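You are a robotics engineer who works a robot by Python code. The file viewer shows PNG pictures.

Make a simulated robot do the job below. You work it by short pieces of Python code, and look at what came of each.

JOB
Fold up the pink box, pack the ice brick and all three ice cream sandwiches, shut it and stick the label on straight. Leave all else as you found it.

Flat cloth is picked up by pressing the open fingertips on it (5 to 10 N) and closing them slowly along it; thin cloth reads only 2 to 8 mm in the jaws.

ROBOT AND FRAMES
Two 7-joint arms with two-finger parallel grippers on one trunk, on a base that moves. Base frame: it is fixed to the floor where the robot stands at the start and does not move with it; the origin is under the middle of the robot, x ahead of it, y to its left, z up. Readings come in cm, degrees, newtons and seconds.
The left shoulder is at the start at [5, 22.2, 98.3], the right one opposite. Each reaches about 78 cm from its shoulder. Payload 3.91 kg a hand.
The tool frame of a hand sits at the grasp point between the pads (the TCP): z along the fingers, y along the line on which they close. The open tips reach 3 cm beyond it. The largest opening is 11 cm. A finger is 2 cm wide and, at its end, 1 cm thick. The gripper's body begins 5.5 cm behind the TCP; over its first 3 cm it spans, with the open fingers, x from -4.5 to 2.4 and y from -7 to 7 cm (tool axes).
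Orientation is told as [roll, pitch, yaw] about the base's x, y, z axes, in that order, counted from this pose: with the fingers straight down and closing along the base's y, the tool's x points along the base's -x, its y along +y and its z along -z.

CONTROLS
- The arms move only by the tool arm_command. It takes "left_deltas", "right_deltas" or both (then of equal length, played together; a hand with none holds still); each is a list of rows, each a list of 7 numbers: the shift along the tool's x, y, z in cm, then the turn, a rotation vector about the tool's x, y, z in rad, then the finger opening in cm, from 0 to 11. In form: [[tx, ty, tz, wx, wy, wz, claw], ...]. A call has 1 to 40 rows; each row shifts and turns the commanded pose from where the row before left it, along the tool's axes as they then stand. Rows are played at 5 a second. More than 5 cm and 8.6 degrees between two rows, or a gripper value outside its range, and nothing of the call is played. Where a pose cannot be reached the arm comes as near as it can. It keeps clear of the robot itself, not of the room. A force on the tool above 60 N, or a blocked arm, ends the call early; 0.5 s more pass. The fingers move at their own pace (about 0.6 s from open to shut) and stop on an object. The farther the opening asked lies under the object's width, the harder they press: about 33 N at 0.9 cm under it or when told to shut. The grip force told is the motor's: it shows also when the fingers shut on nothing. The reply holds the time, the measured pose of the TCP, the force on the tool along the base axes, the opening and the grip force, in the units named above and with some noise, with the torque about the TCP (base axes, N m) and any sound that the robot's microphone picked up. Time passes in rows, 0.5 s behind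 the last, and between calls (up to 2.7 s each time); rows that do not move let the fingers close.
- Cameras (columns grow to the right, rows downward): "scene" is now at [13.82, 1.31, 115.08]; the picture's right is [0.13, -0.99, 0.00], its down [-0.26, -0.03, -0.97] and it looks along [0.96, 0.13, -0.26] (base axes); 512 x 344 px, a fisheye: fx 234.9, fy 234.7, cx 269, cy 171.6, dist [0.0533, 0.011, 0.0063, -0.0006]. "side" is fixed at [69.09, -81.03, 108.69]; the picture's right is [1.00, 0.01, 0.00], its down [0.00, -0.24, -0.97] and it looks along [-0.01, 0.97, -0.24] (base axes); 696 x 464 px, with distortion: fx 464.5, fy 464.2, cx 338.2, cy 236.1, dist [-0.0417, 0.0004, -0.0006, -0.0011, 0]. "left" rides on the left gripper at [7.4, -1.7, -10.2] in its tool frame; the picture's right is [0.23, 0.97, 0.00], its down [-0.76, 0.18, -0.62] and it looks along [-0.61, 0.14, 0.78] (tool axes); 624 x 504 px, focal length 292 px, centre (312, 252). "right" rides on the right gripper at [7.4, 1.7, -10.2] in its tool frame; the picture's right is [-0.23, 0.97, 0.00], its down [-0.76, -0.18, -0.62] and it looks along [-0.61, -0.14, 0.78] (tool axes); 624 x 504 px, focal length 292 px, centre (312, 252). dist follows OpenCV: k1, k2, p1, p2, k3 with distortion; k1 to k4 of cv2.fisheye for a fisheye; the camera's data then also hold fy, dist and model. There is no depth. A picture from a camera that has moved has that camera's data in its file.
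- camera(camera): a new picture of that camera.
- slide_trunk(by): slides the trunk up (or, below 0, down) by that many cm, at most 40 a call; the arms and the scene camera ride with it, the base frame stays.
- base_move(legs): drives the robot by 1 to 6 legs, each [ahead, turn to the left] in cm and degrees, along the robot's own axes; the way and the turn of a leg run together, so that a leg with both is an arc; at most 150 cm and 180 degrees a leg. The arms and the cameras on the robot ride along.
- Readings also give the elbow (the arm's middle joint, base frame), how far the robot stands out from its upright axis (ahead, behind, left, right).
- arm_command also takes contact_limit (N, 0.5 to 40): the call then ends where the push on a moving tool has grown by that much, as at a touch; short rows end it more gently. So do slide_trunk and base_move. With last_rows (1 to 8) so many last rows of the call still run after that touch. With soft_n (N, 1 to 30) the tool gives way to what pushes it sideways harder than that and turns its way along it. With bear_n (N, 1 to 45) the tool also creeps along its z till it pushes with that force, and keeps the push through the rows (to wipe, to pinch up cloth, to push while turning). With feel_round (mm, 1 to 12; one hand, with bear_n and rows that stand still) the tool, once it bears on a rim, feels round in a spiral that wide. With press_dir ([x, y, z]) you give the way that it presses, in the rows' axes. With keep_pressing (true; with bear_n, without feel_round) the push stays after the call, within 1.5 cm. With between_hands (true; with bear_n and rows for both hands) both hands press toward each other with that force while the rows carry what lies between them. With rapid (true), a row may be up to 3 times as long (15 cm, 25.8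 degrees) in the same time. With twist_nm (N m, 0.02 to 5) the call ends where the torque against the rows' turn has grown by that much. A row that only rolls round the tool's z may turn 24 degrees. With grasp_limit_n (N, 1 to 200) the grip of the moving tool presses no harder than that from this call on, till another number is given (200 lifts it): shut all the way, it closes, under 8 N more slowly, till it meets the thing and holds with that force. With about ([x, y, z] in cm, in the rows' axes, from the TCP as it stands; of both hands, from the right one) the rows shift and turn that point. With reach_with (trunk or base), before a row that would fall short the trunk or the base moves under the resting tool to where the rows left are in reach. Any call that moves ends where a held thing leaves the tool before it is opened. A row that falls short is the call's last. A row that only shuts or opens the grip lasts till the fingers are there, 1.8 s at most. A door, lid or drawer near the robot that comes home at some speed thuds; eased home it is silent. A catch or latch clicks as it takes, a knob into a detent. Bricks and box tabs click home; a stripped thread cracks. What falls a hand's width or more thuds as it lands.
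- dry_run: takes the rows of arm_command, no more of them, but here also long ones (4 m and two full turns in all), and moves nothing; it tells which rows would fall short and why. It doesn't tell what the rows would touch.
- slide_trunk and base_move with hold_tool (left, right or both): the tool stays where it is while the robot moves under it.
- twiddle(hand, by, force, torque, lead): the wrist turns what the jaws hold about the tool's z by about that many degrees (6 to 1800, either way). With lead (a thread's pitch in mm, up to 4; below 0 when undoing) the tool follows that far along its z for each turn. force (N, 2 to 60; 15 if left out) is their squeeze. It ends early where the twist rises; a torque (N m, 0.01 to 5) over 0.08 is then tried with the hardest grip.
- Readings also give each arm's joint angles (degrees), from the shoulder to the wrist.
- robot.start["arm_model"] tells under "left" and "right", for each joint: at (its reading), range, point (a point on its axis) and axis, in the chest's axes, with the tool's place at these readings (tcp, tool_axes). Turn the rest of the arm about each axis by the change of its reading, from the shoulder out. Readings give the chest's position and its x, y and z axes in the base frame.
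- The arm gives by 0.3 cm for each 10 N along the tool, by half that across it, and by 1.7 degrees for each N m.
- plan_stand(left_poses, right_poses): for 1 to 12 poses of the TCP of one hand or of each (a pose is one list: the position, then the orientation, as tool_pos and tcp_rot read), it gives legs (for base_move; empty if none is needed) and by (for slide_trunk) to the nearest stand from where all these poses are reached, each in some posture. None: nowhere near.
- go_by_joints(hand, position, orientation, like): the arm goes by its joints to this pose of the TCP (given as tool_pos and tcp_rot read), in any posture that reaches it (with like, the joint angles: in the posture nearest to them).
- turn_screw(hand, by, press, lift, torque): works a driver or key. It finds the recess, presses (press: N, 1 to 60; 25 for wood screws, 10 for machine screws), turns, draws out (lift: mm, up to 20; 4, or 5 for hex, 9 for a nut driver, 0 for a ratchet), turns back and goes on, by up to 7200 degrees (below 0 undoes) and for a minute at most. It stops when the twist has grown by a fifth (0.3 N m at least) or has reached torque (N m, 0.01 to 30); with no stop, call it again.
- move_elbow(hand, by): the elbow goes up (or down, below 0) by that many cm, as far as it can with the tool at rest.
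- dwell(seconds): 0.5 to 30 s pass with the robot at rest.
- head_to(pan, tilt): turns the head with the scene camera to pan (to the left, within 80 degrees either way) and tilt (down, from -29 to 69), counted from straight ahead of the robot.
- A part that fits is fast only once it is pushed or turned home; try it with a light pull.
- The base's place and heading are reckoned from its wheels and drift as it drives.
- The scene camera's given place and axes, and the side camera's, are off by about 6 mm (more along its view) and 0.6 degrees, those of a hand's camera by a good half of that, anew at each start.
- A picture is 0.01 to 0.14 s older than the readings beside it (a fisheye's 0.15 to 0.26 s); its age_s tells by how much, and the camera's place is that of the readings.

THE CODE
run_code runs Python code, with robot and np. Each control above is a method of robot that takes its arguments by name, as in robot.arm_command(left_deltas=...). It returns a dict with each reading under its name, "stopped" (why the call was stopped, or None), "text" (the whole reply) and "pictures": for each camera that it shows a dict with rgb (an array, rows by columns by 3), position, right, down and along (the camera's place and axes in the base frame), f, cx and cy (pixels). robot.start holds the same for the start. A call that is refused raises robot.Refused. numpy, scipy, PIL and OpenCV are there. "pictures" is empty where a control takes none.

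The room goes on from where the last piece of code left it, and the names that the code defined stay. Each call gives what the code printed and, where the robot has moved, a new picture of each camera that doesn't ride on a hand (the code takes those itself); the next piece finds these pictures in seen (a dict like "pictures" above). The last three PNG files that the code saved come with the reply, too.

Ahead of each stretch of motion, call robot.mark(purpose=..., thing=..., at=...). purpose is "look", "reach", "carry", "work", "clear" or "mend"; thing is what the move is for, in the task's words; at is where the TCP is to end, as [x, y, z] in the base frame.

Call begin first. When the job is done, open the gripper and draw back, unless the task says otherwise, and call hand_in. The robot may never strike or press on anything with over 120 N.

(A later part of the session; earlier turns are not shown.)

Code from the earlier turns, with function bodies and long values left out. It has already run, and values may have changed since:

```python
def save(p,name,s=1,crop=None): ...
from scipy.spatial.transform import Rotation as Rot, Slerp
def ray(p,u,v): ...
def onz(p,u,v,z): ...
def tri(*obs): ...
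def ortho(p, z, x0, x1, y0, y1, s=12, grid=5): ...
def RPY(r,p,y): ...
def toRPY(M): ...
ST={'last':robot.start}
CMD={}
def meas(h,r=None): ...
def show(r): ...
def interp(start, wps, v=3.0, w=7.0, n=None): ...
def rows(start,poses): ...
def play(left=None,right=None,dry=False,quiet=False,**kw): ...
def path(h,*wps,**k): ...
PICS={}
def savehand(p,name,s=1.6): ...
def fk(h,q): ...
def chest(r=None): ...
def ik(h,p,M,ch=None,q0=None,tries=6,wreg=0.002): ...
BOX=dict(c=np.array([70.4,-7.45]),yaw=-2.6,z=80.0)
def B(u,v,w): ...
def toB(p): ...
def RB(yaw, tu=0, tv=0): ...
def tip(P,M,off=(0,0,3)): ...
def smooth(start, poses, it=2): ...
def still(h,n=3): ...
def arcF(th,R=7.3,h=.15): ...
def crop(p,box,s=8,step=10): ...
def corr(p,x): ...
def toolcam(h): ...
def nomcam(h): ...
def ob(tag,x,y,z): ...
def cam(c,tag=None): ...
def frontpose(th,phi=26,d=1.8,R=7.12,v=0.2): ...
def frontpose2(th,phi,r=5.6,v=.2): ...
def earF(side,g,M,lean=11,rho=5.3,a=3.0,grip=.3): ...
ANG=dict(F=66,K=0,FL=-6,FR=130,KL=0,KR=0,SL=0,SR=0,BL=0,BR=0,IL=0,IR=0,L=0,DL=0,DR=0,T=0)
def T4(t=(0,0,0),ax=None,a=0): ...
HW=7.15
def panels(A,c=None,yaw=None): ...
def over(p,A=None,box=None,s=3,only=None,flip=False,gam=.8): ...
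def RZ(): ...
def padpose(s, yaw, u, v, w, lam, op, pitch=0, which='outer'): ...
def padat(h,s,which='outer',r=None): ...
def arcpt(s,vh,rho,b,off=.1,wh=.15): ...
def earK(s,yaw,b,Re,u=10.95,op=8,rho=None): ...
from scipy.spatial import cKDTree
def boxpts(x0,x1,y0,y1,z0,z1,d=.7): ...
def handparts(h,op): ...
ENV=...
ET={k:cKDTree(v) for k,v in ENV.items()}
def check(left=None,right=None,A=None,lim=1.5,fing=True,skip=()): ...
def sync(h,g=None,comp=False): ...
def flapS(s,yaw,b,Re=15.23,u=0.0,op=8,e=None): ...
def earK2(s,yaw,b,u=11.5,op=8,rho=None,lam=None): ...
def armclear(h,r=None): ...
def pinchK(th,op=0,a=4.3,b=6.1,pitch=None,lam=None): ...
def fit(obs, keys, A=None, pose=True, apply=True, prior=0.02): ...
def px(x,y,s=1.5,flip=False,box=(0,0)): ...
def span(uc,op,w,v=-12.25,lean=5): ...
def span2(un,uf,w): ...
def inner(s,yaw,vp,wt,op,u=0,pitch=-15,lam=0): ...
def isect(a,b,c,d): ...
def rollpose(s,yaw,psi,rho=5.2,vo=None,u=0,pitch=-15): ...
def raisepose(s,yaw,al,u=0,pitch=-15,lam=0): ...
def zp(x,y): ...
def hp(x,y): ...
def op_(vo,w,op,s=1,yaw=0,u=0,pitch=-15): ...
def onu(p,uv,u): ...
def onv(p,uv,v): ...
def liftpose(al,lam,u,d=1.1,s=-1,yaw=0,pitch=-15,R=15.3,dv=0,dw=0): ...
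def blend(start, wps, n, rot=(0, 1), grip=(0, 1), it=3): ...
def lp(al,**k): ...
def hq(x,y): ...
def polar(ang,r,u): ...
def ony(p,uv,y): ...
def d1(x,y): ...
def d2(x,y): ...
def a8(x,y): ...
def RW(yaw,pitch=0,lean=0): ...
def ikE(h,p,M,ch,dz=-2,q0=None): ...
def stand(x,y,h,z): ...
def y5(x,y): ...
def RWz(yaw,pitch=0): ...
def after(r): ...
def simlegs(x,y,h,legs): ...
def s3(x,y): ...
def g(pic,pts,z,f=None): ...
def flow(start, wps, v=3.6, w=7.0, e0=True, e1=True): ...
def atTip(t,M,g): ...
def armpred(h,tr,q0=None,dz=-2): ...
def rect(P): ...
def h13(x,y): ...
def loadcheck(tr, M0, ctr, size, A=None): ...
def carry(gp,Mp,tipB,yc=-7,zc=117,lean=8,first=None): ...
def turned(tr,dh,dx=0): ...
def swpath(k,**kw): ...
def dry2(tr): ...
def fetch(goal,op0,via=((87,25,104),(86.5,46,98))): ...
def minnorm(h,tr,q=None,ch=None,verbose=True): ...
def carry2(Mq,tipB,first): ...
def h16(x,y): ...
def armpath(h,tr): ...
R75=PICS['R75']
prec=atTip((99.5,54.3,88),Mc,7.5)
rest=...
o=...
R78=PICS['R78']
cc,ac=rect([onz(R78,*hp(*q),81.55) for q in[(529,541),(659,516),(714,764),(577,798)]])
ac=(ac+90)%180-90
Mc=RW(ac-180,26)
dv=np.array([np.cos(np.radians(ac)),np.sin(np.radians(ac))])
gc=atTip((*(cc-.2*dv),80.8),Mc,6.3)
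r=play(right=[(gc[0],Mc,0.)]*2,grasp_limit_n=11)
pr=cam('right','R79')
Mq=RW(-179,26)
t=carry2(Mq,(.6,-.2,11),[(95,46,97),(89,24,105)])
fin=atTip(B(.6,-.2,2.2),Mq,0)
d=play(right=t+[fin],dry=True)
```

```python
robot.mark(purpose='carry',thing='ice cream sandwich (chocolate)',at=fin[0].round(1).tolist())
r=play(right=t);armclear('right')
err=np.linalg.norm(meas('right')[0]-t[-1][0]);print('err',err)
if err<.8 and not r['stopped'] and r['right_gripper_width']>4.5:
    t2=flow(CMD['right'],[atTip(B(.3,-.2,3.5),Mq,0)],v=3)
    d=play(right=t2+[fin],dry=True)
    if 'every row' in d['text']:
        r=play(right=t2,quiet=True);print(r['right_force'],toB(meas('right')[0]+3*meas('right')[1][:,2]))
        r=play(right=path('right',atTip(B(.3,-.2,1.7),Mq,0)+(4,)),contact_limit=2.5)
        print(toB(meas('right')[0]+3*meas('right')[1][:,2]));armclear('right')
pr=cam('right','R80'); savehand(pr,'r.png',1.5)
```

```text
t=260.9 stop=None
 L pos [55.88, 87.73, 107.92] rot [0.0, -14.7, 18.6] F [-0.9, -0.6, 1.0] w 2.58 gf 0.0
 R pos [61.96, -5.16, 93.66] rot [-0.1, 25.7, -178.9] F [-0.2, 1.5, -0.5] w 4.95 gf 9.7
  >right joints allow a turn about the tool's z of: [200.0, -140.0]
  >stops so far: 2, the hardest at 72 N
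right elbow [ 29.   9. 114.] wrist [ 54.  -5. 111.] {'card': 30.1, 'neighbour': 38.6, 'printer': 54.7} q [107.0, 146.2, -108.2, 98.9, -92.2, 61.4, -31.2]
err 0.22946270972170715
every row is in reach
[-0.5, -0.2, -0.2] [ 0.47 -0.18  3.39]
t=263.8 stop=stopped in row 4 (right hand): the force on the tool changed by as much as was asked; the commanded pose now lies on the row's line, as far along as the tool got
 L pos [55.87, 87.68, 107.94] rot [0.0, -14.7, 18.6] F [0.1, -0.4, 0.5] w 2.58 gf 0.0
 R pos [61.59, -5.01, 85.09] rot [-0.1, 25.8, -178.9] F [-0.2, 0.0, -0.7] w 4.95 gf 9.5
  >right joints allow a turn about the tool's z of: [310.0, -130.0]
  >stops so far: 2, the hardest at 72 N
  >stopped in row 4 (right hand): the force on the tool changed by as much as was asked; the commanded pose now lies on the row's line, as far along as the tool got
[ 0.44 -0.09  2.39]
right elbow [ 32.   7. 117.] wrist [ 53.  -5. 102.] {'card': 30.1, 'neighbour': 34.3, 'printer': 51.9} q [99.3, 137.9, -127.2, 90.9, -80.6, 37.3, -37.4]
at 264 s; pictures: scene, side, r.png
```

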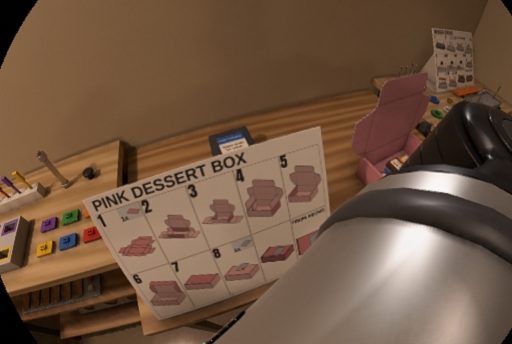

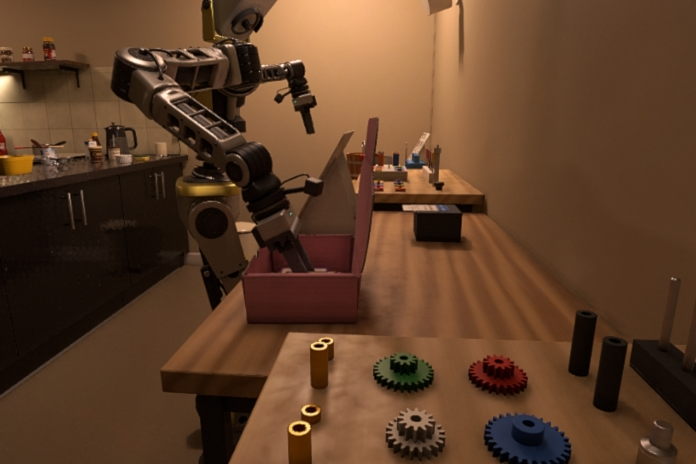

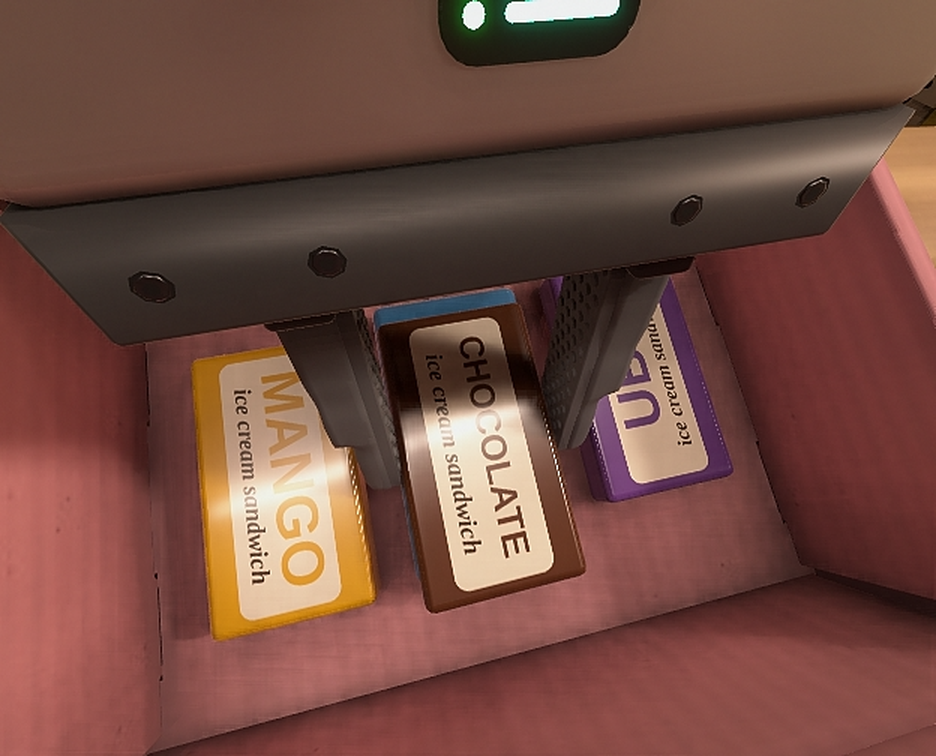

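```python
print(HW)
def lidframe(phi,K):
    k=np.radians(K);f=np.radians(phi)
    H=np.array([8+(HW+.1)*np.cos(k),0,.15+(HW+.1)*np.sin(k)])
    return H,np.array([-np.cos(f),0,np.sin(f)]),np.array([-np.sin(f),0,-np.cos(f)])
def flappose(s,phi,th,K,tau,ab,op,back=0):
    H,ea,en=lidframe(phi,K);t=np.radians(th);ta=np.radians(tau);ev=np.array([0,s,0.])
    eb=np.cos(t)*ev+np.sin(t)*en
    z=-(np.cos(ta)*ea+np.sin(ta)*eb);x=np.sin(ta)*ea-np.cos(ta)*eb
    M=RZ()@np.array([x,np.cross(z,x),z]).T
    return (B(*(H+11.25*ev+ab[0]*ea+ab[1]*eb-(3+back)*z)),M,op)
def angs(phi,K,th=(0,0),be=0): return dict(ANG,K=K,L=180-phi-K,DL=th[0],DR=th[1],T=be)
GL=dict(tau=20,ab=(10.0,4.6));GR=dict(tau=40,ab=(9.8,4.0))
sched=[(96.3-(96.3-88)*i/14,97*i/14,83.7+(88-83.7)*i/14) for i in range(15)]+[(ph,97,np.interp(ph,[70,88],[90,88])) for ph in np.linspace(82,42,8)]
TL=[flappose(1,ph,th,K,op=.3,**GL) for ph,th,K in sched];TRr=[flappose(-1,ph,th,K,op=.3,**GR) for ph,th,K in sched]
check(left=TL,right=TRr,A=lambda i:angs(sched[i][0],sched[i][2],(sched[i][1],)*2),lim=2,skip=('DL','DR'))
for st in[(18,-5,0,118),(22,-5,0,118),(18,-5,0,112)]:
    print(st)
    for h,T,q0 in(('left',TL,[89,40,-90,70,-90,80,-40]),('right',TRr,[89,50,-90,70,-90,60,-60])):
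        e,q,el,cl=ikE(h,T[0][0],T[0][1],stand(*st),-2,q0=q0)
        o=minnorm(h,T,q=q,ch=stand(*st),verbose=False)
        for i in(0,7,14,18,22):
            a,B_,_=fk(h,o[i][0]);print('  ',h,i,*o[i],'err',np.linalg.norm(a+np.array(st)[[0,1,3]]-T[i][0]).round(1))
```

```text
7.15
near: {'right body-F': (2.0, 22)}
(18, -5, 0, 118)
   left 0 [ 85.  34. -81.  66. -76.  88. -56.] [ 49.  32. 116.] 12.0 err 0.2
   left 7 [ 88.  46. -86. 102. -95.  74.  17.] [ 45.  37. 117.] 17.9 err 0.6
   left 14 [  89.   34.  -90.  111. -113.   88.   85.] [ 49.  32. 118.] 21.1 err 0.3
   left 18 [  84.   36. -102.  131. -149.   92.  108.] [ 48.  33. 115.] 22.0 err 0.8
   left 22 [  95.    9. -144.  131. -162.  105.  154.] [ 53.  21. 119.] 22.8 err 2.0
   right 0 [ 85.  38. -90.  62. -52.  77. -71.] [ 48. -44. 116.] 62.3 err 0.5
   right 7 [  99.   55. -108.  112. -100.   41.   20.] [ 41. -51. 120.] 57.6 err 0.1
   right 14 [  94.   34. -104.  122. -135.   83.  101.] [ 49. -42. 120.] 46.0 err 0.5
   right 18 [  94.   24. -128.  132. -162.   99.  131.] [ 51. -38. 119.] 47.7 err 2.0
   right 22 [  91.   -8. -145.  121. -162.  113.  170.] [ 52. -22. 117.] 43.3 err 6.0
(22, -5, 0, 118)
   left 0 [ 84.  41. -81.  81. -76.  86. -49.] [ 51.  35. 116.] 11.5 err 0.2
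   left 7 [ 87.  50. -86. 113. -96.  75.  23.] [ 47.  39. 117.] 17.3 err 0.7
   left 14 [  89.   36.  -89.  120. -113.   91.   91.] [ 52.  33. 117.] 19.0 err 0.4
   left 18 [  83.   35. -104.  139. -150.   99.  114.] [ 52.  33. 114.] 19.2 err 0.3
   left 22 [  93.    3. -145.  135. -162.  113.  160.] [ 57.  18. 118.] 20.1 err 0.3
   right 0 [ 85.  46. -90.  77. -54.  72. -65.] [ 49. -47. 116.] 62.3 err 0.1
   right 7 [  96.   60. -105.  122. -107.   44.   26.] [ 43. -52. 119.] 57.6 err 0.7
   right 14 [  90.   35. -100.  130. -138.   91.  104.] [ 53. -43. 118.] 46.0 err 0.4
   right 18 [  93.   20. -131.  138. -162.  107.  137.] [ 56. -36. 118.] 47.7 err 2.2
   right 22 [  87.  -12. -145.  126. -162.  113.  170.] [ 56. -20. 115.] 44.1 err 8.7
(18, -5, 0, 112)
   left 0 [ 84.  31. -66.  65. -84. 101. -52.] [ 49.  31. 110.] 10.3 err 0.2
   left 7 [ 82.  43. -67. 101. -96.  90.  16.] [ 46.  36. 110.] 16.4 err 0.2
   left 14 [  84.   32.  -73.  110. -112.  102.   80.] [ 49.  31. 110.] 18.4 err 0.6
   left 18 [  79.   36.  -84.  134. -142.  102.   98.] [ 48.  33. 107.] 19.6 err 0.3
   left 22 [  94.   23. -128.  139. -162.  108.  135.] [ 51.  27. 112.] 19.6 err 2.4
   right 0 [ 84.  37. -74.  62. -61.  87. -63.] [ 48. -44. 110.] 62.3 err 0.2
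   right 7 [ 89.  56. -83. 112. -97.  58.  16.] [ 41. -51. 112.] 57.6 err 0.6
   right 14 [  91.   35.  -88.  122. -130.   93.   91.] [ 48. -43. 113.] 46.0 err 0.2
   right 18 [  89.   33. -109.  137. -162.  103.  114.] [ 49. -42. 111.] 47.7 err 1.1
   right 22 [ 101.   -6. -145.  130. -162.  113.  168.] [ 52. -23. 116.] 45.0 err 4.6
at 264 s; pictures: none, as the robot has not moved
```

```python
def emul(tr,st):
    cS,AS=stand(*st);c,A=chest();h=np.arctan2(A[1,0],A[0,0]);Ac=Rot.from_euler('z',h).as_matrix();R_=Ac@AS.T
    return [(c+R_@(p-cS),R_@M,g) for p,M,g in tr]
def mksched(end=58):
    return [(96.3-(96.3-86)*i/14,97*i/14,83.7+(88-83.7)*i/14) for i in range(15)]+[(ph,97,np.interp(ph,[70,86],[90,88])) for ph in np.linspace(80,end,5)]
sched=mksched(56)
p,M,_=CMD['right']
out=[(p+[0,0,12],M,5),(p+[-3,2,22],RW(-165,20),5),(np.array([72,14,112.]),RW(-110,5),5)]
for tauR in(30,38):
  GR=dict(tau=tauR,ab=(9.8,4.2))
  TL=[flappose(1,ph,th,K,op=.3,**GL) for ph,th,K in sched];TRr=[flappose(-1,ph,th,K,op=.3,**GR) for ph,th,K in sched]
  print('tau',tauR);check(left=[(np.array([50,20,110.]),RW(0),2)]*11,right=[TRr[-1]]*11,A=lambda i:angs(56,90,(90,97),i*10),lim=3,skip=('DL','DR'))
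  for st in[(15,-5,0,118),(15,-5,0,112),(18,-5,0,114)]:
    r=robot.dry_run(right_deltas=rows(CMD['right'],out+emul(TRr,st)));print('  R',st,r['text'][:170])
    if tauR==30:
        r=robot.dry_run(left_deltas=rows(CMD['left'],emul(TL,st)));print('  L',st,r['text'][:170])
```

```text
tau 30
near: {'right cam-T': (2.5, 3), 'right body-T': (0.1, 6), 'right fing-T': (0.0, 10)}
  R (15, -5, 0, 118) right hand would fall short: row 3, 4, 5, 6, 7, 8, 9, 10, 11, 12, 13, 14, 15, 16, 17, 18, 19, 20, 21, 22, 23 (row 3: joint 1, 2 at its end (1 is at the shoulder); short b
  L (15, -5, 0, 118) every row is in reach
  R (15, -5, 0, 112) right hand would fall short: row 3, 4, 5, 6, 7, 8, 9, 10, 11, 12, 13, 14, 15, 16, 17, 18, 19, 20, 21, 22, 23 (row 3: joint 1, 2 at its end (1 is at the shoulder); short b
  L (15, -5, 0, 112) every row is in reach
  R (18, -5, 0, 114) right hand would fall short: row 3, 4, 5, 6, 7, 8, 9, 10, 11, 12, 13, 14, 15, 16, 17, 18, 19, 20, 21, 22, 23 (row 3: joint 1, 2 at its end (1 is at the shoulder); short b
  L (18, -5, 0, 114) every row is in reach
tau 38
near: {'right body-T': (0.2, 7), 'right fing-T': (0.1, 10)}
  R (15, -5, 0, 118) right hand would fall short: row 3, 4, 5, 6, 7, 8, 9, 10, 11, 12, 13, 14, 15, 16, 17, 18, 19, 20, 21, 22, 23 (row 3: joint 1, 2 at its end (1 is at the shoulder); short b
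  R (15, -5, 0, 112) right hand would fall short: row 3, 4, 5, 6, 7, 8, 9, 10, 11, 12, 13, 14, 15, 16, 17, 18, 19, 20, 21, 22, 23 (row 3: joint 1, 2 at its end (1 is at the shoulder); short b
  R (18, -5, 0, 114) right hand would fall short: row 3, 4, 5, 6, 7, 8, 9, 10, 11, 12, 13, 14, 15, 16, 17, 18, 19, 20, 21, 22, 23 (row 3: joint 1, 2 at its end (1 is at the shoulder); short b
at 264 s; pictures: scene, side
```

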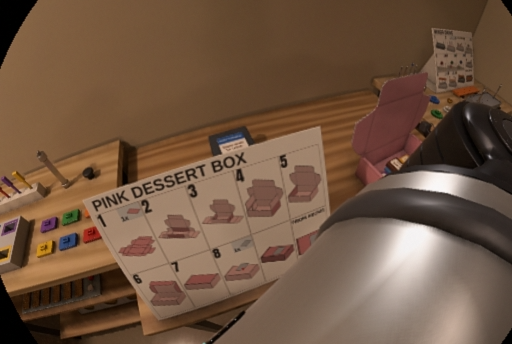

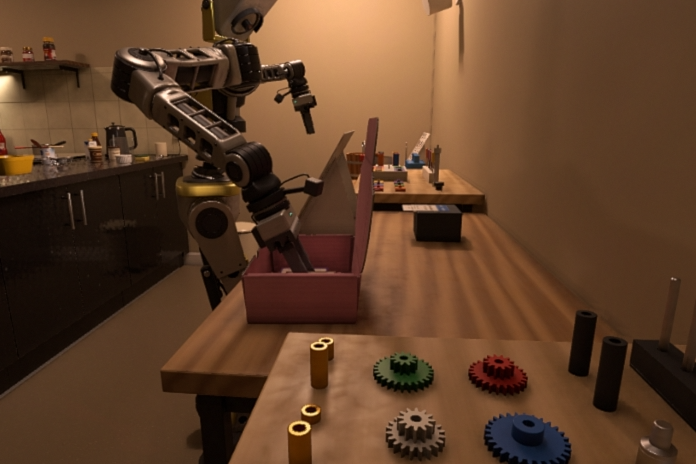

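```python
def mirror(tr,y0=-5):
    S=np.diag([1,-1,1.]);return [(np.array([p[0],2*y0-p[1],p[2]]),S@M@S,g) for p,M,g in tr]
def mksched(end=58):
    return [(96.3-(96.3-86)*i/14,96*i/14,83.7+(88-83.7)*i/14) for i in range(15)]+[(ph,np.interp(ph,[end,70],[92,96]),np.interp(ph,[70,86],[90,88])) for ph in np.linspace(80,end,5)]
for tauR,ab in((45,(9.5,4.6)),(40,(9.3,4.7))):
  GR=dict(tau=tauR,ab=ab);sched=mksched(56)
  TRr=[flappose(-1,ph,th,K,op=.3,**GR) for ph,th,K in sched]
  print('tau',tauR);check(left=[(np.array([50,20,110.]),RW(0),2)]*11,right=[TRr[-1]]*11,A=lambda i:angs(56,90,(90,92),i*9),lim=3,skip=('DL','DR'))
  for st in[(15,-5,0,118),(15,-5,0,112),(18,-5,0,114),(18,-5,0,108)]:
    r=robot.dry_run(left_deltas=rows(CMD['left'],emul(mirror(TRr),st)));print('  Rm',st,r['text'][:170])
```

```text
tau 45
near: {'right body-T': (1.9, 9), 'right fing-T': (1.7, 10)}
  Rm (15, -5, 0, 118) left hand would fall short: row 19, 20 (row 19: joint 3, 5 at its end (1 is at the shoulder); short by 0.7 cm and 3.0 degrees; another posture of the arm reaches the last
  Rm (15, -5, 0, 112) left hand would fall short: row 20 (row 20: joint 3, 5 at its end (1 is at the shoulder); short by 0.8 cm and 3.0 degrees; another posture of the arm reaches the last pos
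  Rm (18, -5, 0, 114) left hand would fall short: row 20 (row 20: joint 3, 5 at its end (1 is at the shoulder); short by 1.0 cm and 4.0 degrees; another posture of the arm reaches the last pos
  Rm (18, -5, 0, 108) every row is in reach
tau 40
near: {'right body-T': (1.4, 9), 'right fing-T': (1.4, 10)}
  Rm (15, -5, 0, 118) left hand would fall short: row 20 (row 20: joint 3, 5 at its end (1 is at the shoulder); short by 1.5 cm and 6.0 degrees; another posture of the arm reaches the last pos
  Rm (15, -5, 0, 112) every row is in reach
  Rm (18, -5, 0, 114) left hand would fall short: row 20 (row 20: joint 3, 5 at its end (1 is at the shoulder); short by 0.4 cm and 2.0 degrees; another posture of the arm reaches the last pos
  Rm (18, -5, 0, 108) every row is in reach
at 264 s; pictures: scene, side
```

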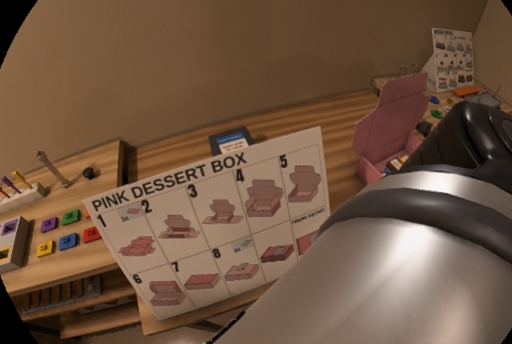

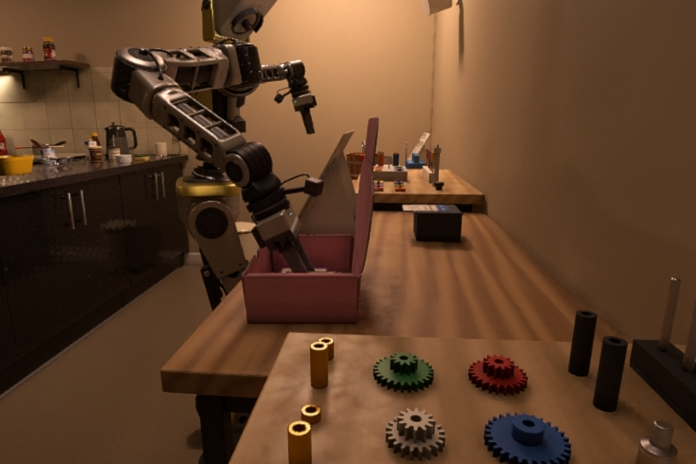

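```python
p,M,_=CMD['right'];Mx=Rot.from_euler('x',-8,degrees=True).as_matrix()@M
o=[(p,M,5.8),(p+[0,0,.6],M,5.8)]
Mk=Rot.from_euler('z',18.6,degrees=True).as_matrix()@Rot.from_euler('x',20,degrees=True).as_matrix()@RW(-90,0)
t=o+flow(o[-1],[(p+[0,0,10],M,5.8),((p[0]+.5,-6,103),M,None),((p[0]+3.5,-6.5,112.5),None,None),((71,-4,116.5),Mx,None),((79,8,116.5),None,None),((80,24,116),None,None),((76.5,38,115.5),Mk,3)],v=4.2,w=7.5,e0=False)
check(right=t);res=armpath('right',t)
d=play(right=t,dry=True)
if 'every row' in d['text']:
    robot.mark(purpose='clear',thing='ice cream sandwich (chocolate)',at=t[-1][0].round(1).tolist())
    r=play(right=t[:6],quiet=True)
    pr=cam('right','R81'); savehand(pr,'r.png',1.5)
    r=play(right=t[6:]);armclear('right')
```

```text
near: {'right body-F': (1.4, 0)}
arm: card 18.6 lid 13.3 elbow z [117. 122. 126. 131. 130. 129. 126. 121. 118.]
every row is in reach
t=270.5 stop=None
 L pos [55.89, 87.68, 107.95] rot [0.0, -14.7, 18.6] F [-0.3, 0.3, 0.2] w 2.58 gf 0.2
 R pos [76.57, 37.88, 115.41] rot [0.0, 20.2, -71.4] F [0.1, 0.7, 0.5] w 3.12 gf 0.0
  >right joints allow a turn about the tool's z of: [210.0, -130.0]
  >stops so far: 2, the hardest at 72 N
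right elbow [ 65.  11. 118.] wrist [ 79.  32. 133.] {'card': 19.3, 'neighbour': 55.0, 'printer': 42.2} q [67.8, 67.4, -39.1, 112.0, -70.8, 106.8, -42.2]
at 271 s; pictures: scene, side, r.png
```

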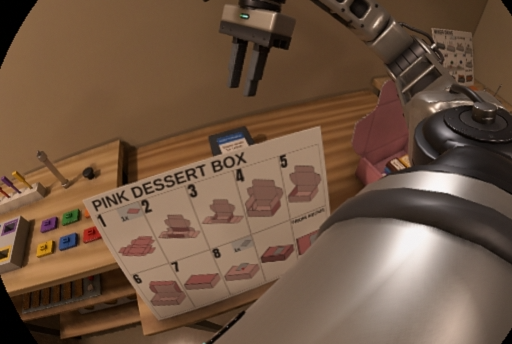

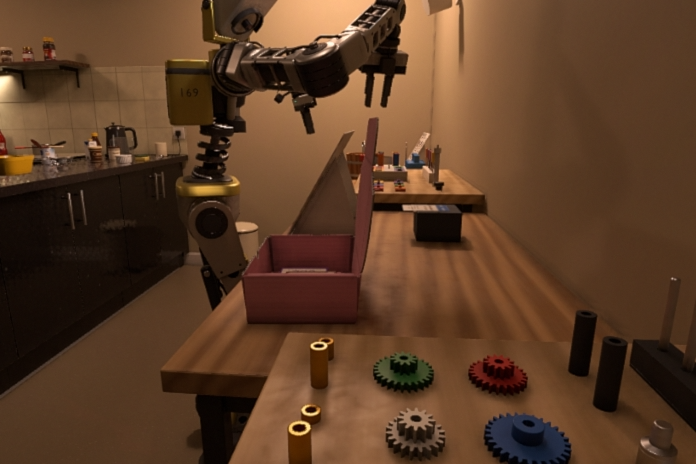

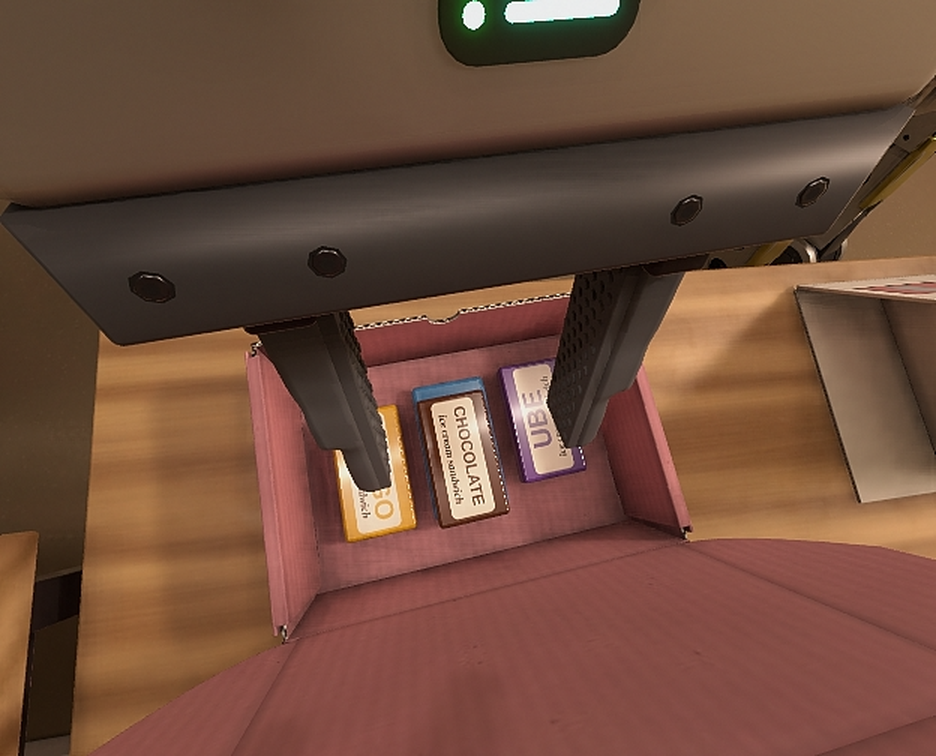

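```python
x0,y0,h0=ST['last']['robot x, y, heading']
from scipy.optimize import fsolve
def sl(x,y,h,legs):
    for s,t in legs:
        for i in range(50):
            h+=t/100;x+=s/50*np.cos(np.radians(h));y+=s/50*np.sin(np.radians(h));h+=t/100
    return np.array([x,y,h])
a,Ls=fsolve(lambda v:sl(x0,y0,h0,[[-15,v[0]],[-v[1],0]])[:2]-[16.2,-5.0],[62,46])
legs=[[-15,round(a,1)],[-round(Ls,1),0],[0,round(1.0-h0-a,1)]];print(legs,sl(x0,y0,h0,legs))
robot.mark(purpose='reach',thing='pink box: lid and its side flaps (drive back in front of it)',at=[52,-31,104])
r=robot.base_move(legs=legs);after(r)
if not r['stopped']:
    r=robot.slide_trunk(by=round(110.5-r['chest position'][2],1));after(r)
    r=robot.head_to(pan=0,tilt=35);after(r)
    ps=cam('scene','S82'); save(over(ps,box=(130,30,410,300),s=4),'o1.png',1)
```

```text
[[-15, np.float64(62.5)], [np.float64(-47.5), 0], [0, np.float64(-80.1)]] [16.17 -4.98  1.  ]
t=279.8 stop=None
 L pos [49.14, 21.82, 107.97] rot [-0.1, -14.9, 1.1] F [-0.6, 0.1, -0.3] w 2.58 gf 0.0
 R pos [53.88, -31.69, 115.46] rot [-0.1, 20.1, -89.2] F [-0.5, -0.3, -0.1] w 3.12 gf 0.1
  >stops so far: 2, the hardest at 72 N
['trunk travel left (down, up): [-45.9, 2.4]', 'robot x, y, heading: [16.8, -4.6, 0.6]', 'stands out: [42.5, 29.3, 57.0, 56.3]', 'chest position: [16.69, -4.48, 121.78]']
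t=281.8 stop=None
 L pos [49.16, 21.92, 96.85] rot [-0.1, -15.0, 1.1] F [0.0, -0.1, -0.4] w 2.58 gf 0.1
 R pos [53.93, -31.82, 104.31] rot [-0.1, 20.1, -89.3] F [0.7, 1.0, 0.0] w 3.13 gf 0.0
  >stops so far: 2, the hardest at 72 N
['trunk travel left (down, up): [-34.6, 13.7]', 'robot x, y, heading: [16.8, -4.6, 0.6]', 'stands out: [42.5, 29.3, 57.0, 56.3]', 'chest position: [16.63, -4.4, 110.42]']
t=283.3 stop=None
 L pos [49.14, 21.87, 96.67] rot [-0.1, -14.9, 1.1] F [0.1, -0.5, -0.4] w 2.58 gf 0.0
 R pos [53.94, -31.82, 104.29] rot [-0.1, 20.1, -89.3] F [-0.5, -0.3, -0.2] w 3.15 gf 0.0
  >stops so far: 2, the hardest at 72 N
['trunk travel left (down, up): [-34.6, 13.7]', 'robot x, y, heading: [16.8, -4.6, 0.6]', 'stands out: [42.5, 29.3, 57.0, 56.3]', 'chest position: [16.64, -4.4, 110.42]']
at 283 s; pictures: scene, side, o1.png
```

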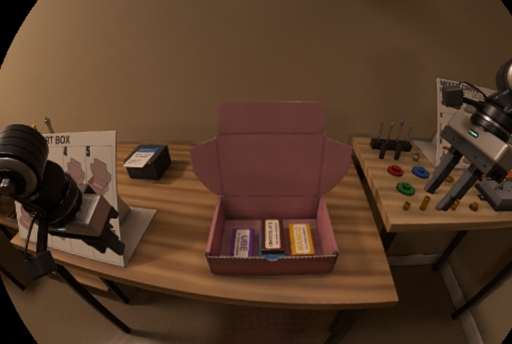

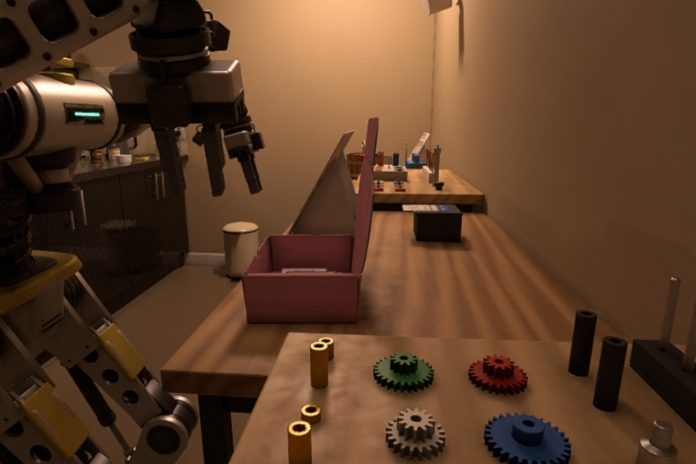

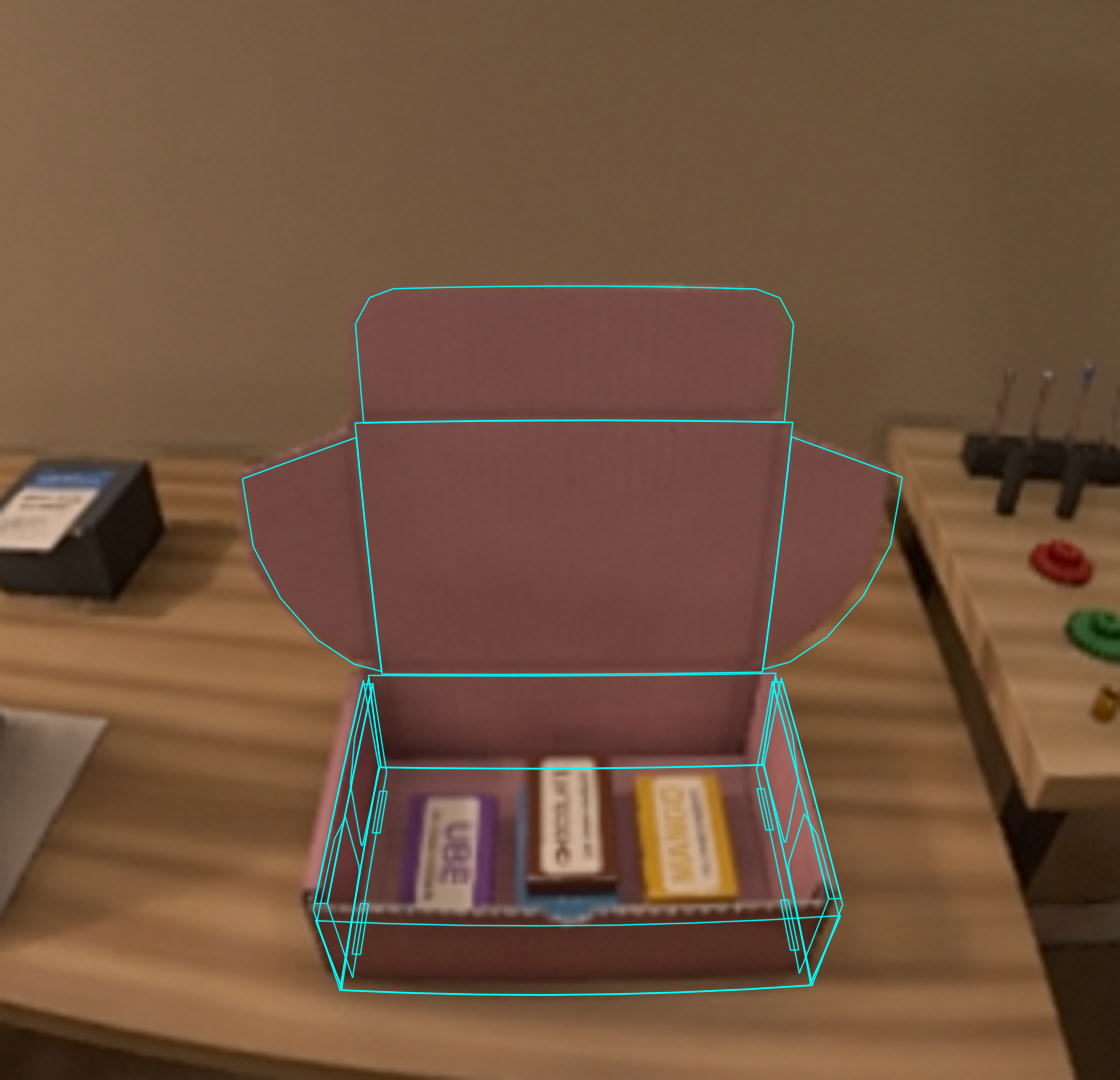

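```python
BOX['c']=np.array([63.2,-4.45]);BOX['yaw']=.8
ENV['card']=ENV['card']+[.8,.4,0];ET['card']=cKDTree(ENV['card'])
GL=dict(tau=20,ab=(10.0,4.6));GR=dict(tau=43,ab=(9.4,4.6));sched=mksched(57)
preL=flappose(1,96.3,0,83.7,op=4,back=5.5,**GL);preR=flappose(-1,96.3,0,83.7,op=4,back=5.5,**GR)
tl=flow(CMD['left'],[((57,19,105),None,None),((67.5,15.5,108),preL[1],None),preL])
tr=flow(CMD['right'],[((65,-29,104.5),None,None),preR],v=2)
print(len(tl),len(tr),preL[0],preR[0])
check(left=tl,right=tr,lim=2.5);res=armpath('left',tl)
TL=[flappose(1,ph,th,K,op=.3,**GL) for ph,th,K in sched];TRr=[flappose(-1,ph,th,K,op=.3,**GR) for ph,th,K in sched]
_=play(left=tl[1::2]+tl[-1:]+TL,dry=True);_=play(right=tr+TRr,dry=True)
```

```text
19 14 [ 73.71  14.46 105.23] [ 74.01 -25.95 102.88]
near: {'right fing-DR': (2.4, 11)}
arm: card 16.6 lid 20.9 elbow z [115. 118. 120. 121. 122. 122. 120.]
every row is in reach
every row is in reach
at 283 s; pictures: scene, side
```

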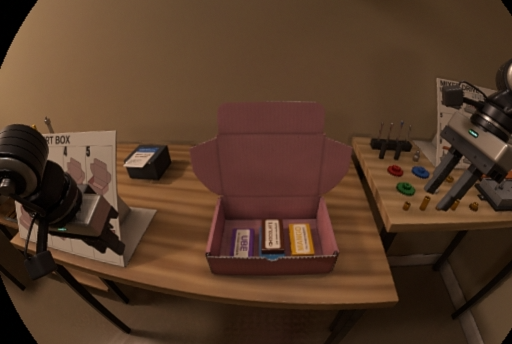

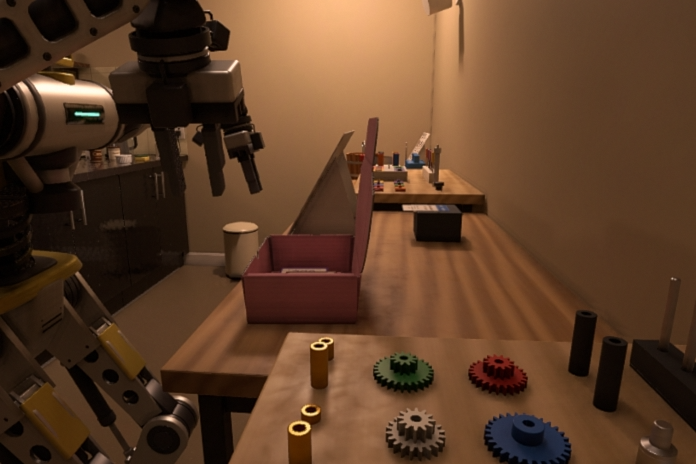

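```python
tr=flow(CMD['right'],[((65,-29.5,105),None,None),((72,-27,103.8),preR[1],None),preR],v=1.45)
print(len(tr));check(left=tl,right=tr,lim=3)
robot.mark(purpose='reach',thing='pink box: side flaps of the lid',at=TRr[0][0].round(1).tolist())
r=play(left=tl,right=tr,grasp_limit_n=200);armclear('left')
pl=cam('left','L83');pr=cam('right','R83')
save(over(pl,flip=True,s=2),'l.png',1);save(over(pr,flip=True,s=2),'r.png',1)
```

```text
18
near: {'right fing-DR': (2.7, 16)}
t=288.2 stop=None
 L pos [73.64, 14.45, 105.28] rot [6.7, 20.1, 93.0] F [-0.5, 0.9, -0.1] w 3.89 gf 0.1
 R pos [73.92, -25.96, 102.72] rot [-8.8, 42.8, -95.1] F [1.1, -0.5, -0.4] w 3.98 gf 0.1
  >left joints allow a turn about the tool's z of: [110.0, -250.0]
  >right joints allow a turn about the tool's z of: [240.0, -100.0]
  >stops so far: 2, the hardest at 72 N
left elbow [ 48.  28. 119.] wrist [ 76.  21. 123.] {'card': 16.5, 'neighbour': 65.6, 'printer': 38.6} q [109.9, 23.7, -108.6, 44.8, -48.8, 94.4, -67.8]
at 288 s; pictures: scene, side, l.png, r.png
```

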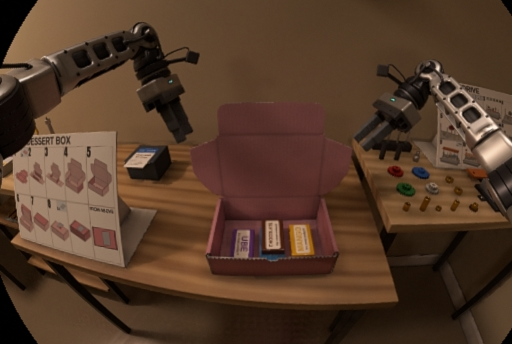

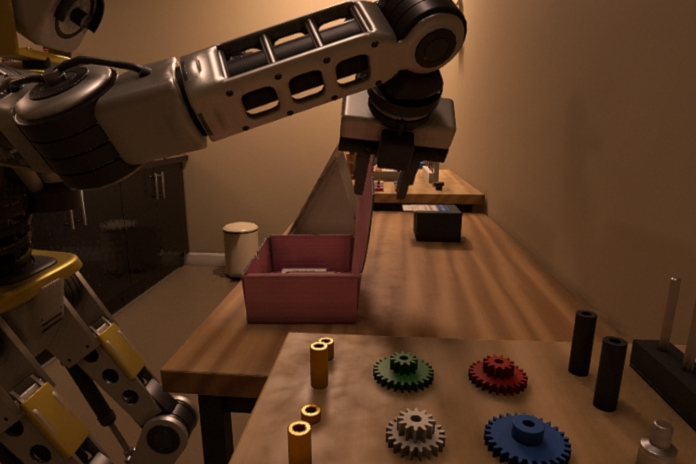

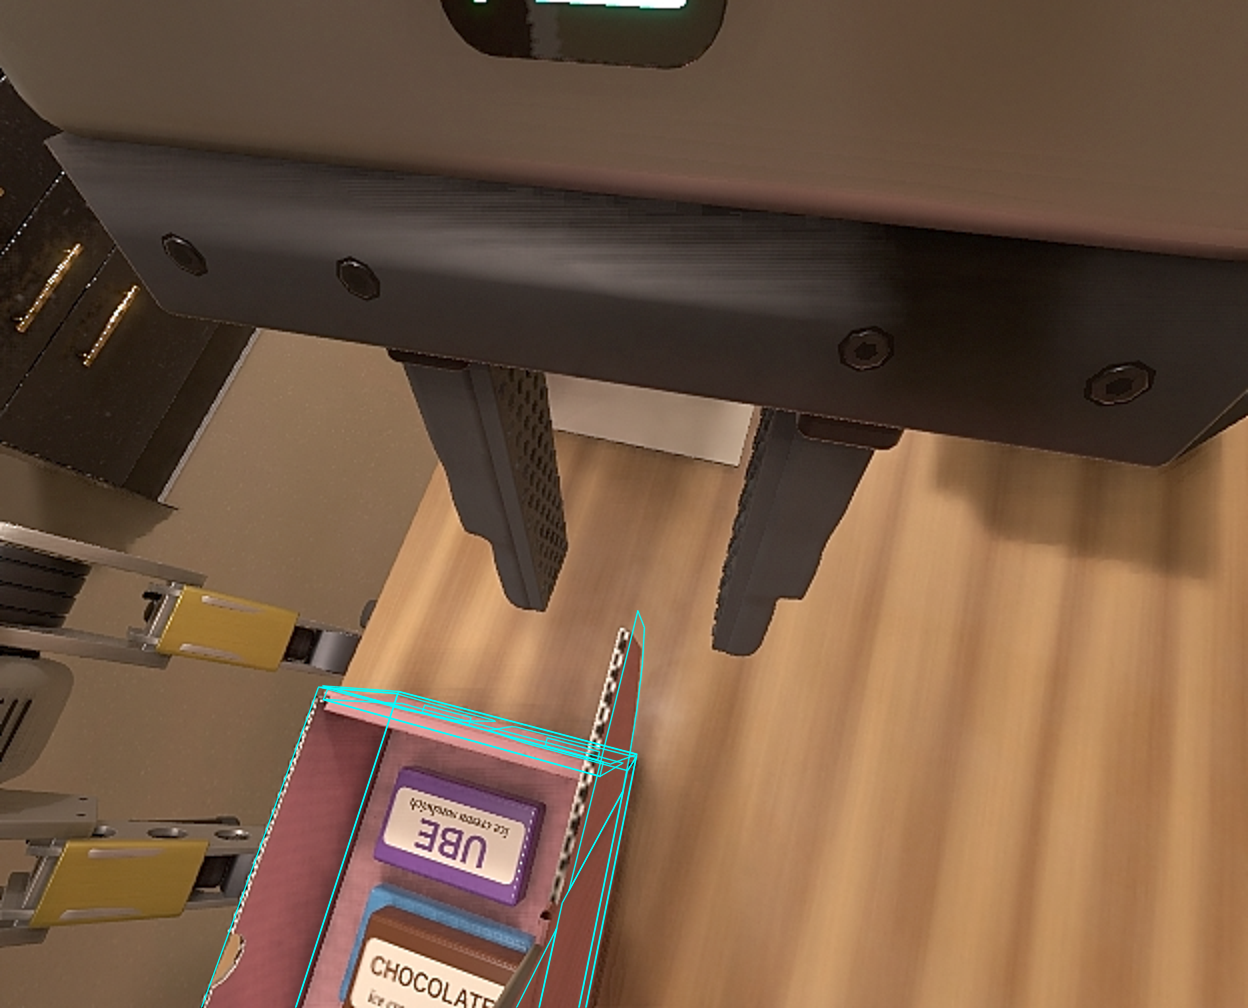

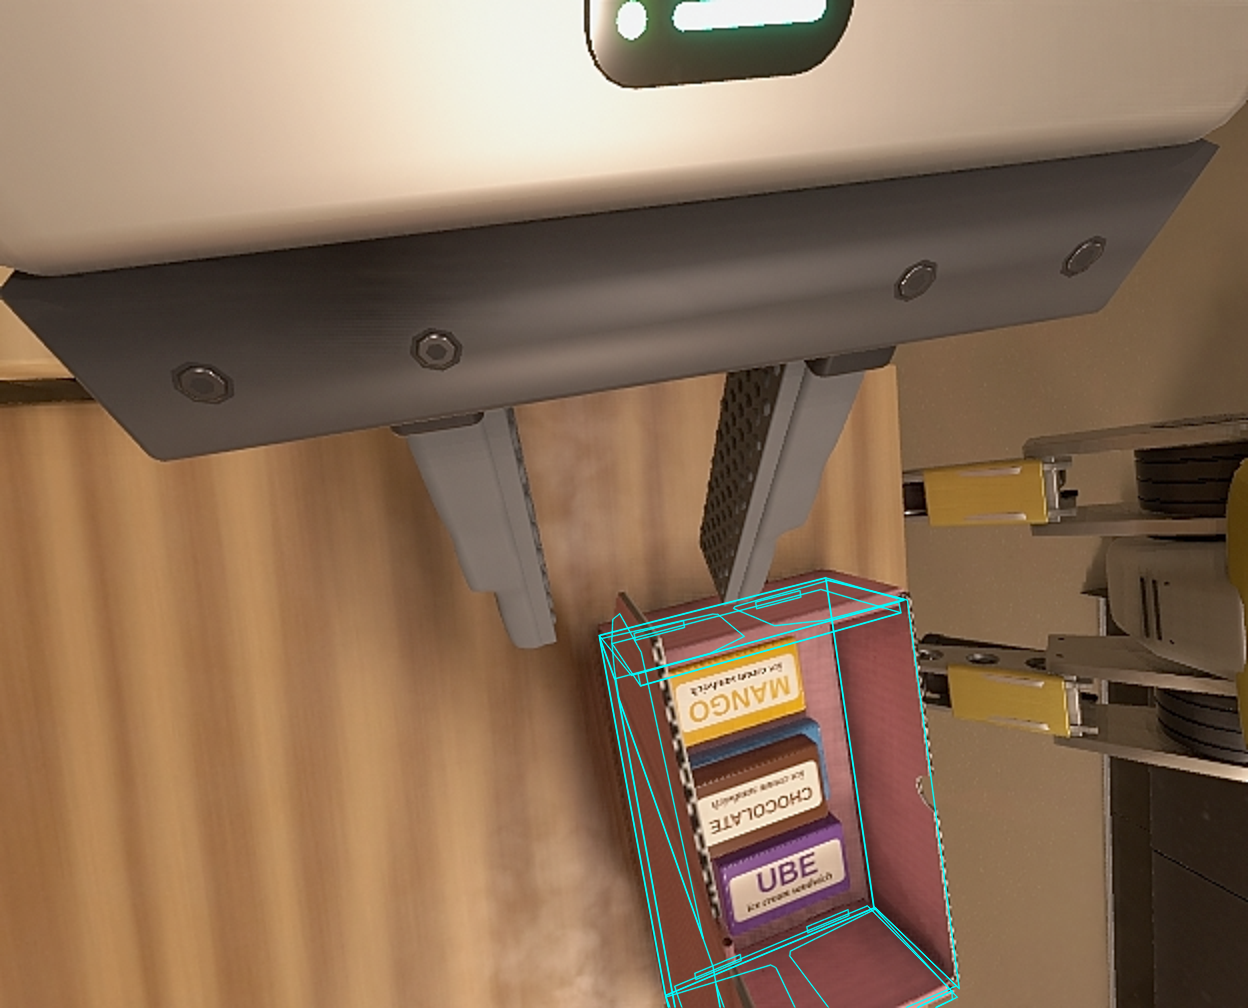

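```python
print([toB(q).round(1).tolist() for q in panels(ANG)['DR']])
obs=[(pl,hp(624,631),'DL',5),(pl,hp(551,903),'DL',6),(pl,hp(589,757),'DL',5,6),(pl,hp(326,695),'SL',2),(pl,hp(470,729),'SL',1,2),(pl,hp(268,836),'F',1,2),(pl,hp(215,980),'F',1,2),(pl,hp(365,812),'floor',0,3),(pl,hp(312,975),'floor',0,3),
(pr,hp(657,641),'DR',5),(pr,hp(724,932),'DR',6),(pr,hp(690,790),'DR',5,6),(pr,hp(620,595),'DR',4),(pr,hp(826,572),'SR',0),(pr,hp(905,595),'SR',1),(pr,hp(913,630),'F',1,2),(pr,hp(951,930),'F',1,2),(pr,hp(866,880),'floor',0,3),(pr,hp(598,628),'SR',3)]
fit(obs,['F','K','L'])
save(over(pl,flip=True,s=3,box=(250,0,500,250)),'l.png',1);save(over(pr,flip=True,s=3,box=(120,0,370,250)),'r.png',1)
def flapmeas(pic,uv,s):
    # intersect the pixel's ray with the lid plane: (a, |v|)
    H,ea,en=lidframe(180-ANG['K']-ANG['L'],ANG['K']);o,d=ray(pic,*uv);o=toB(o);d=RZ().T@d;return o,d
print(ANG)
```

```text
[[8.8, -11.2, 7.6], [8.9, -12.8, 8.1], [9.1, -14.8, 9.7], [9.4, -16.6, 12.5], [9.7, -17.8, 15.8], [10.2, -17.7, 19.9], [10.4, -11.2, 22.1]]
fit [63.36 -4.73  0.49 85.88 81.88  5.1 ] res [-1.8  5.   1.6 -0.3  0.1  0.4  1.5  1.5 -0.4 -0.4  0.8  0.9  1.1  1.9  1.2  6.1  0.4 -2.  -4.2  0.7 -1.6  1.2 -1.   0.6  0.3  0.6  0.4 -1.6]
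{'F': 85.88143134352416, 'K': 81.88379204927766, 'FL': 90, 'FR': 90, 'KL': 90, 'KR': 90, 'SL': 90, 'SR': 90, 'BL': 85, 'BR': 85, 'IL': 95, 'IR': 95, 'L': 5.095645780582926, 'DL': 0, 'DR': 0, 'T': 0}
at 288 s; pictures: l.png, r.png
```

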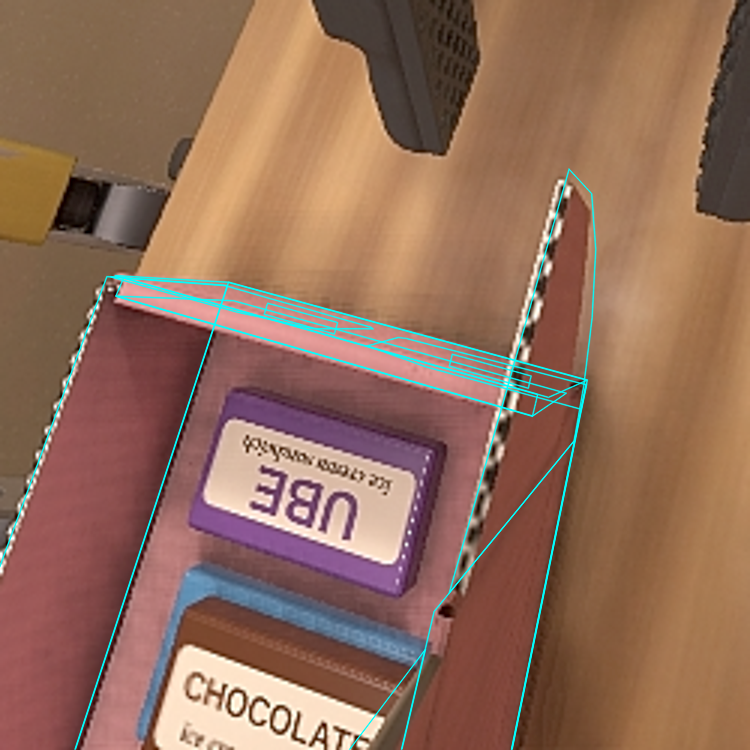

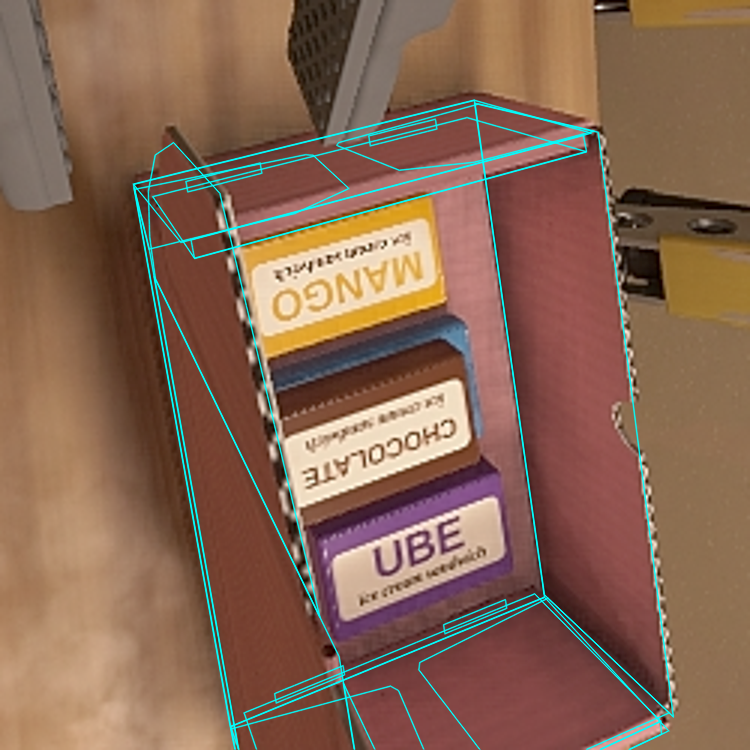

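```python
D=seen['side'] if False else PICS['D62']
save(D,'d.png',5,(225,105,405,335))
def d5(x,y): return px(x,y,5,False,(225,105))
```

```text
at 288 s; pictures: d.png
```

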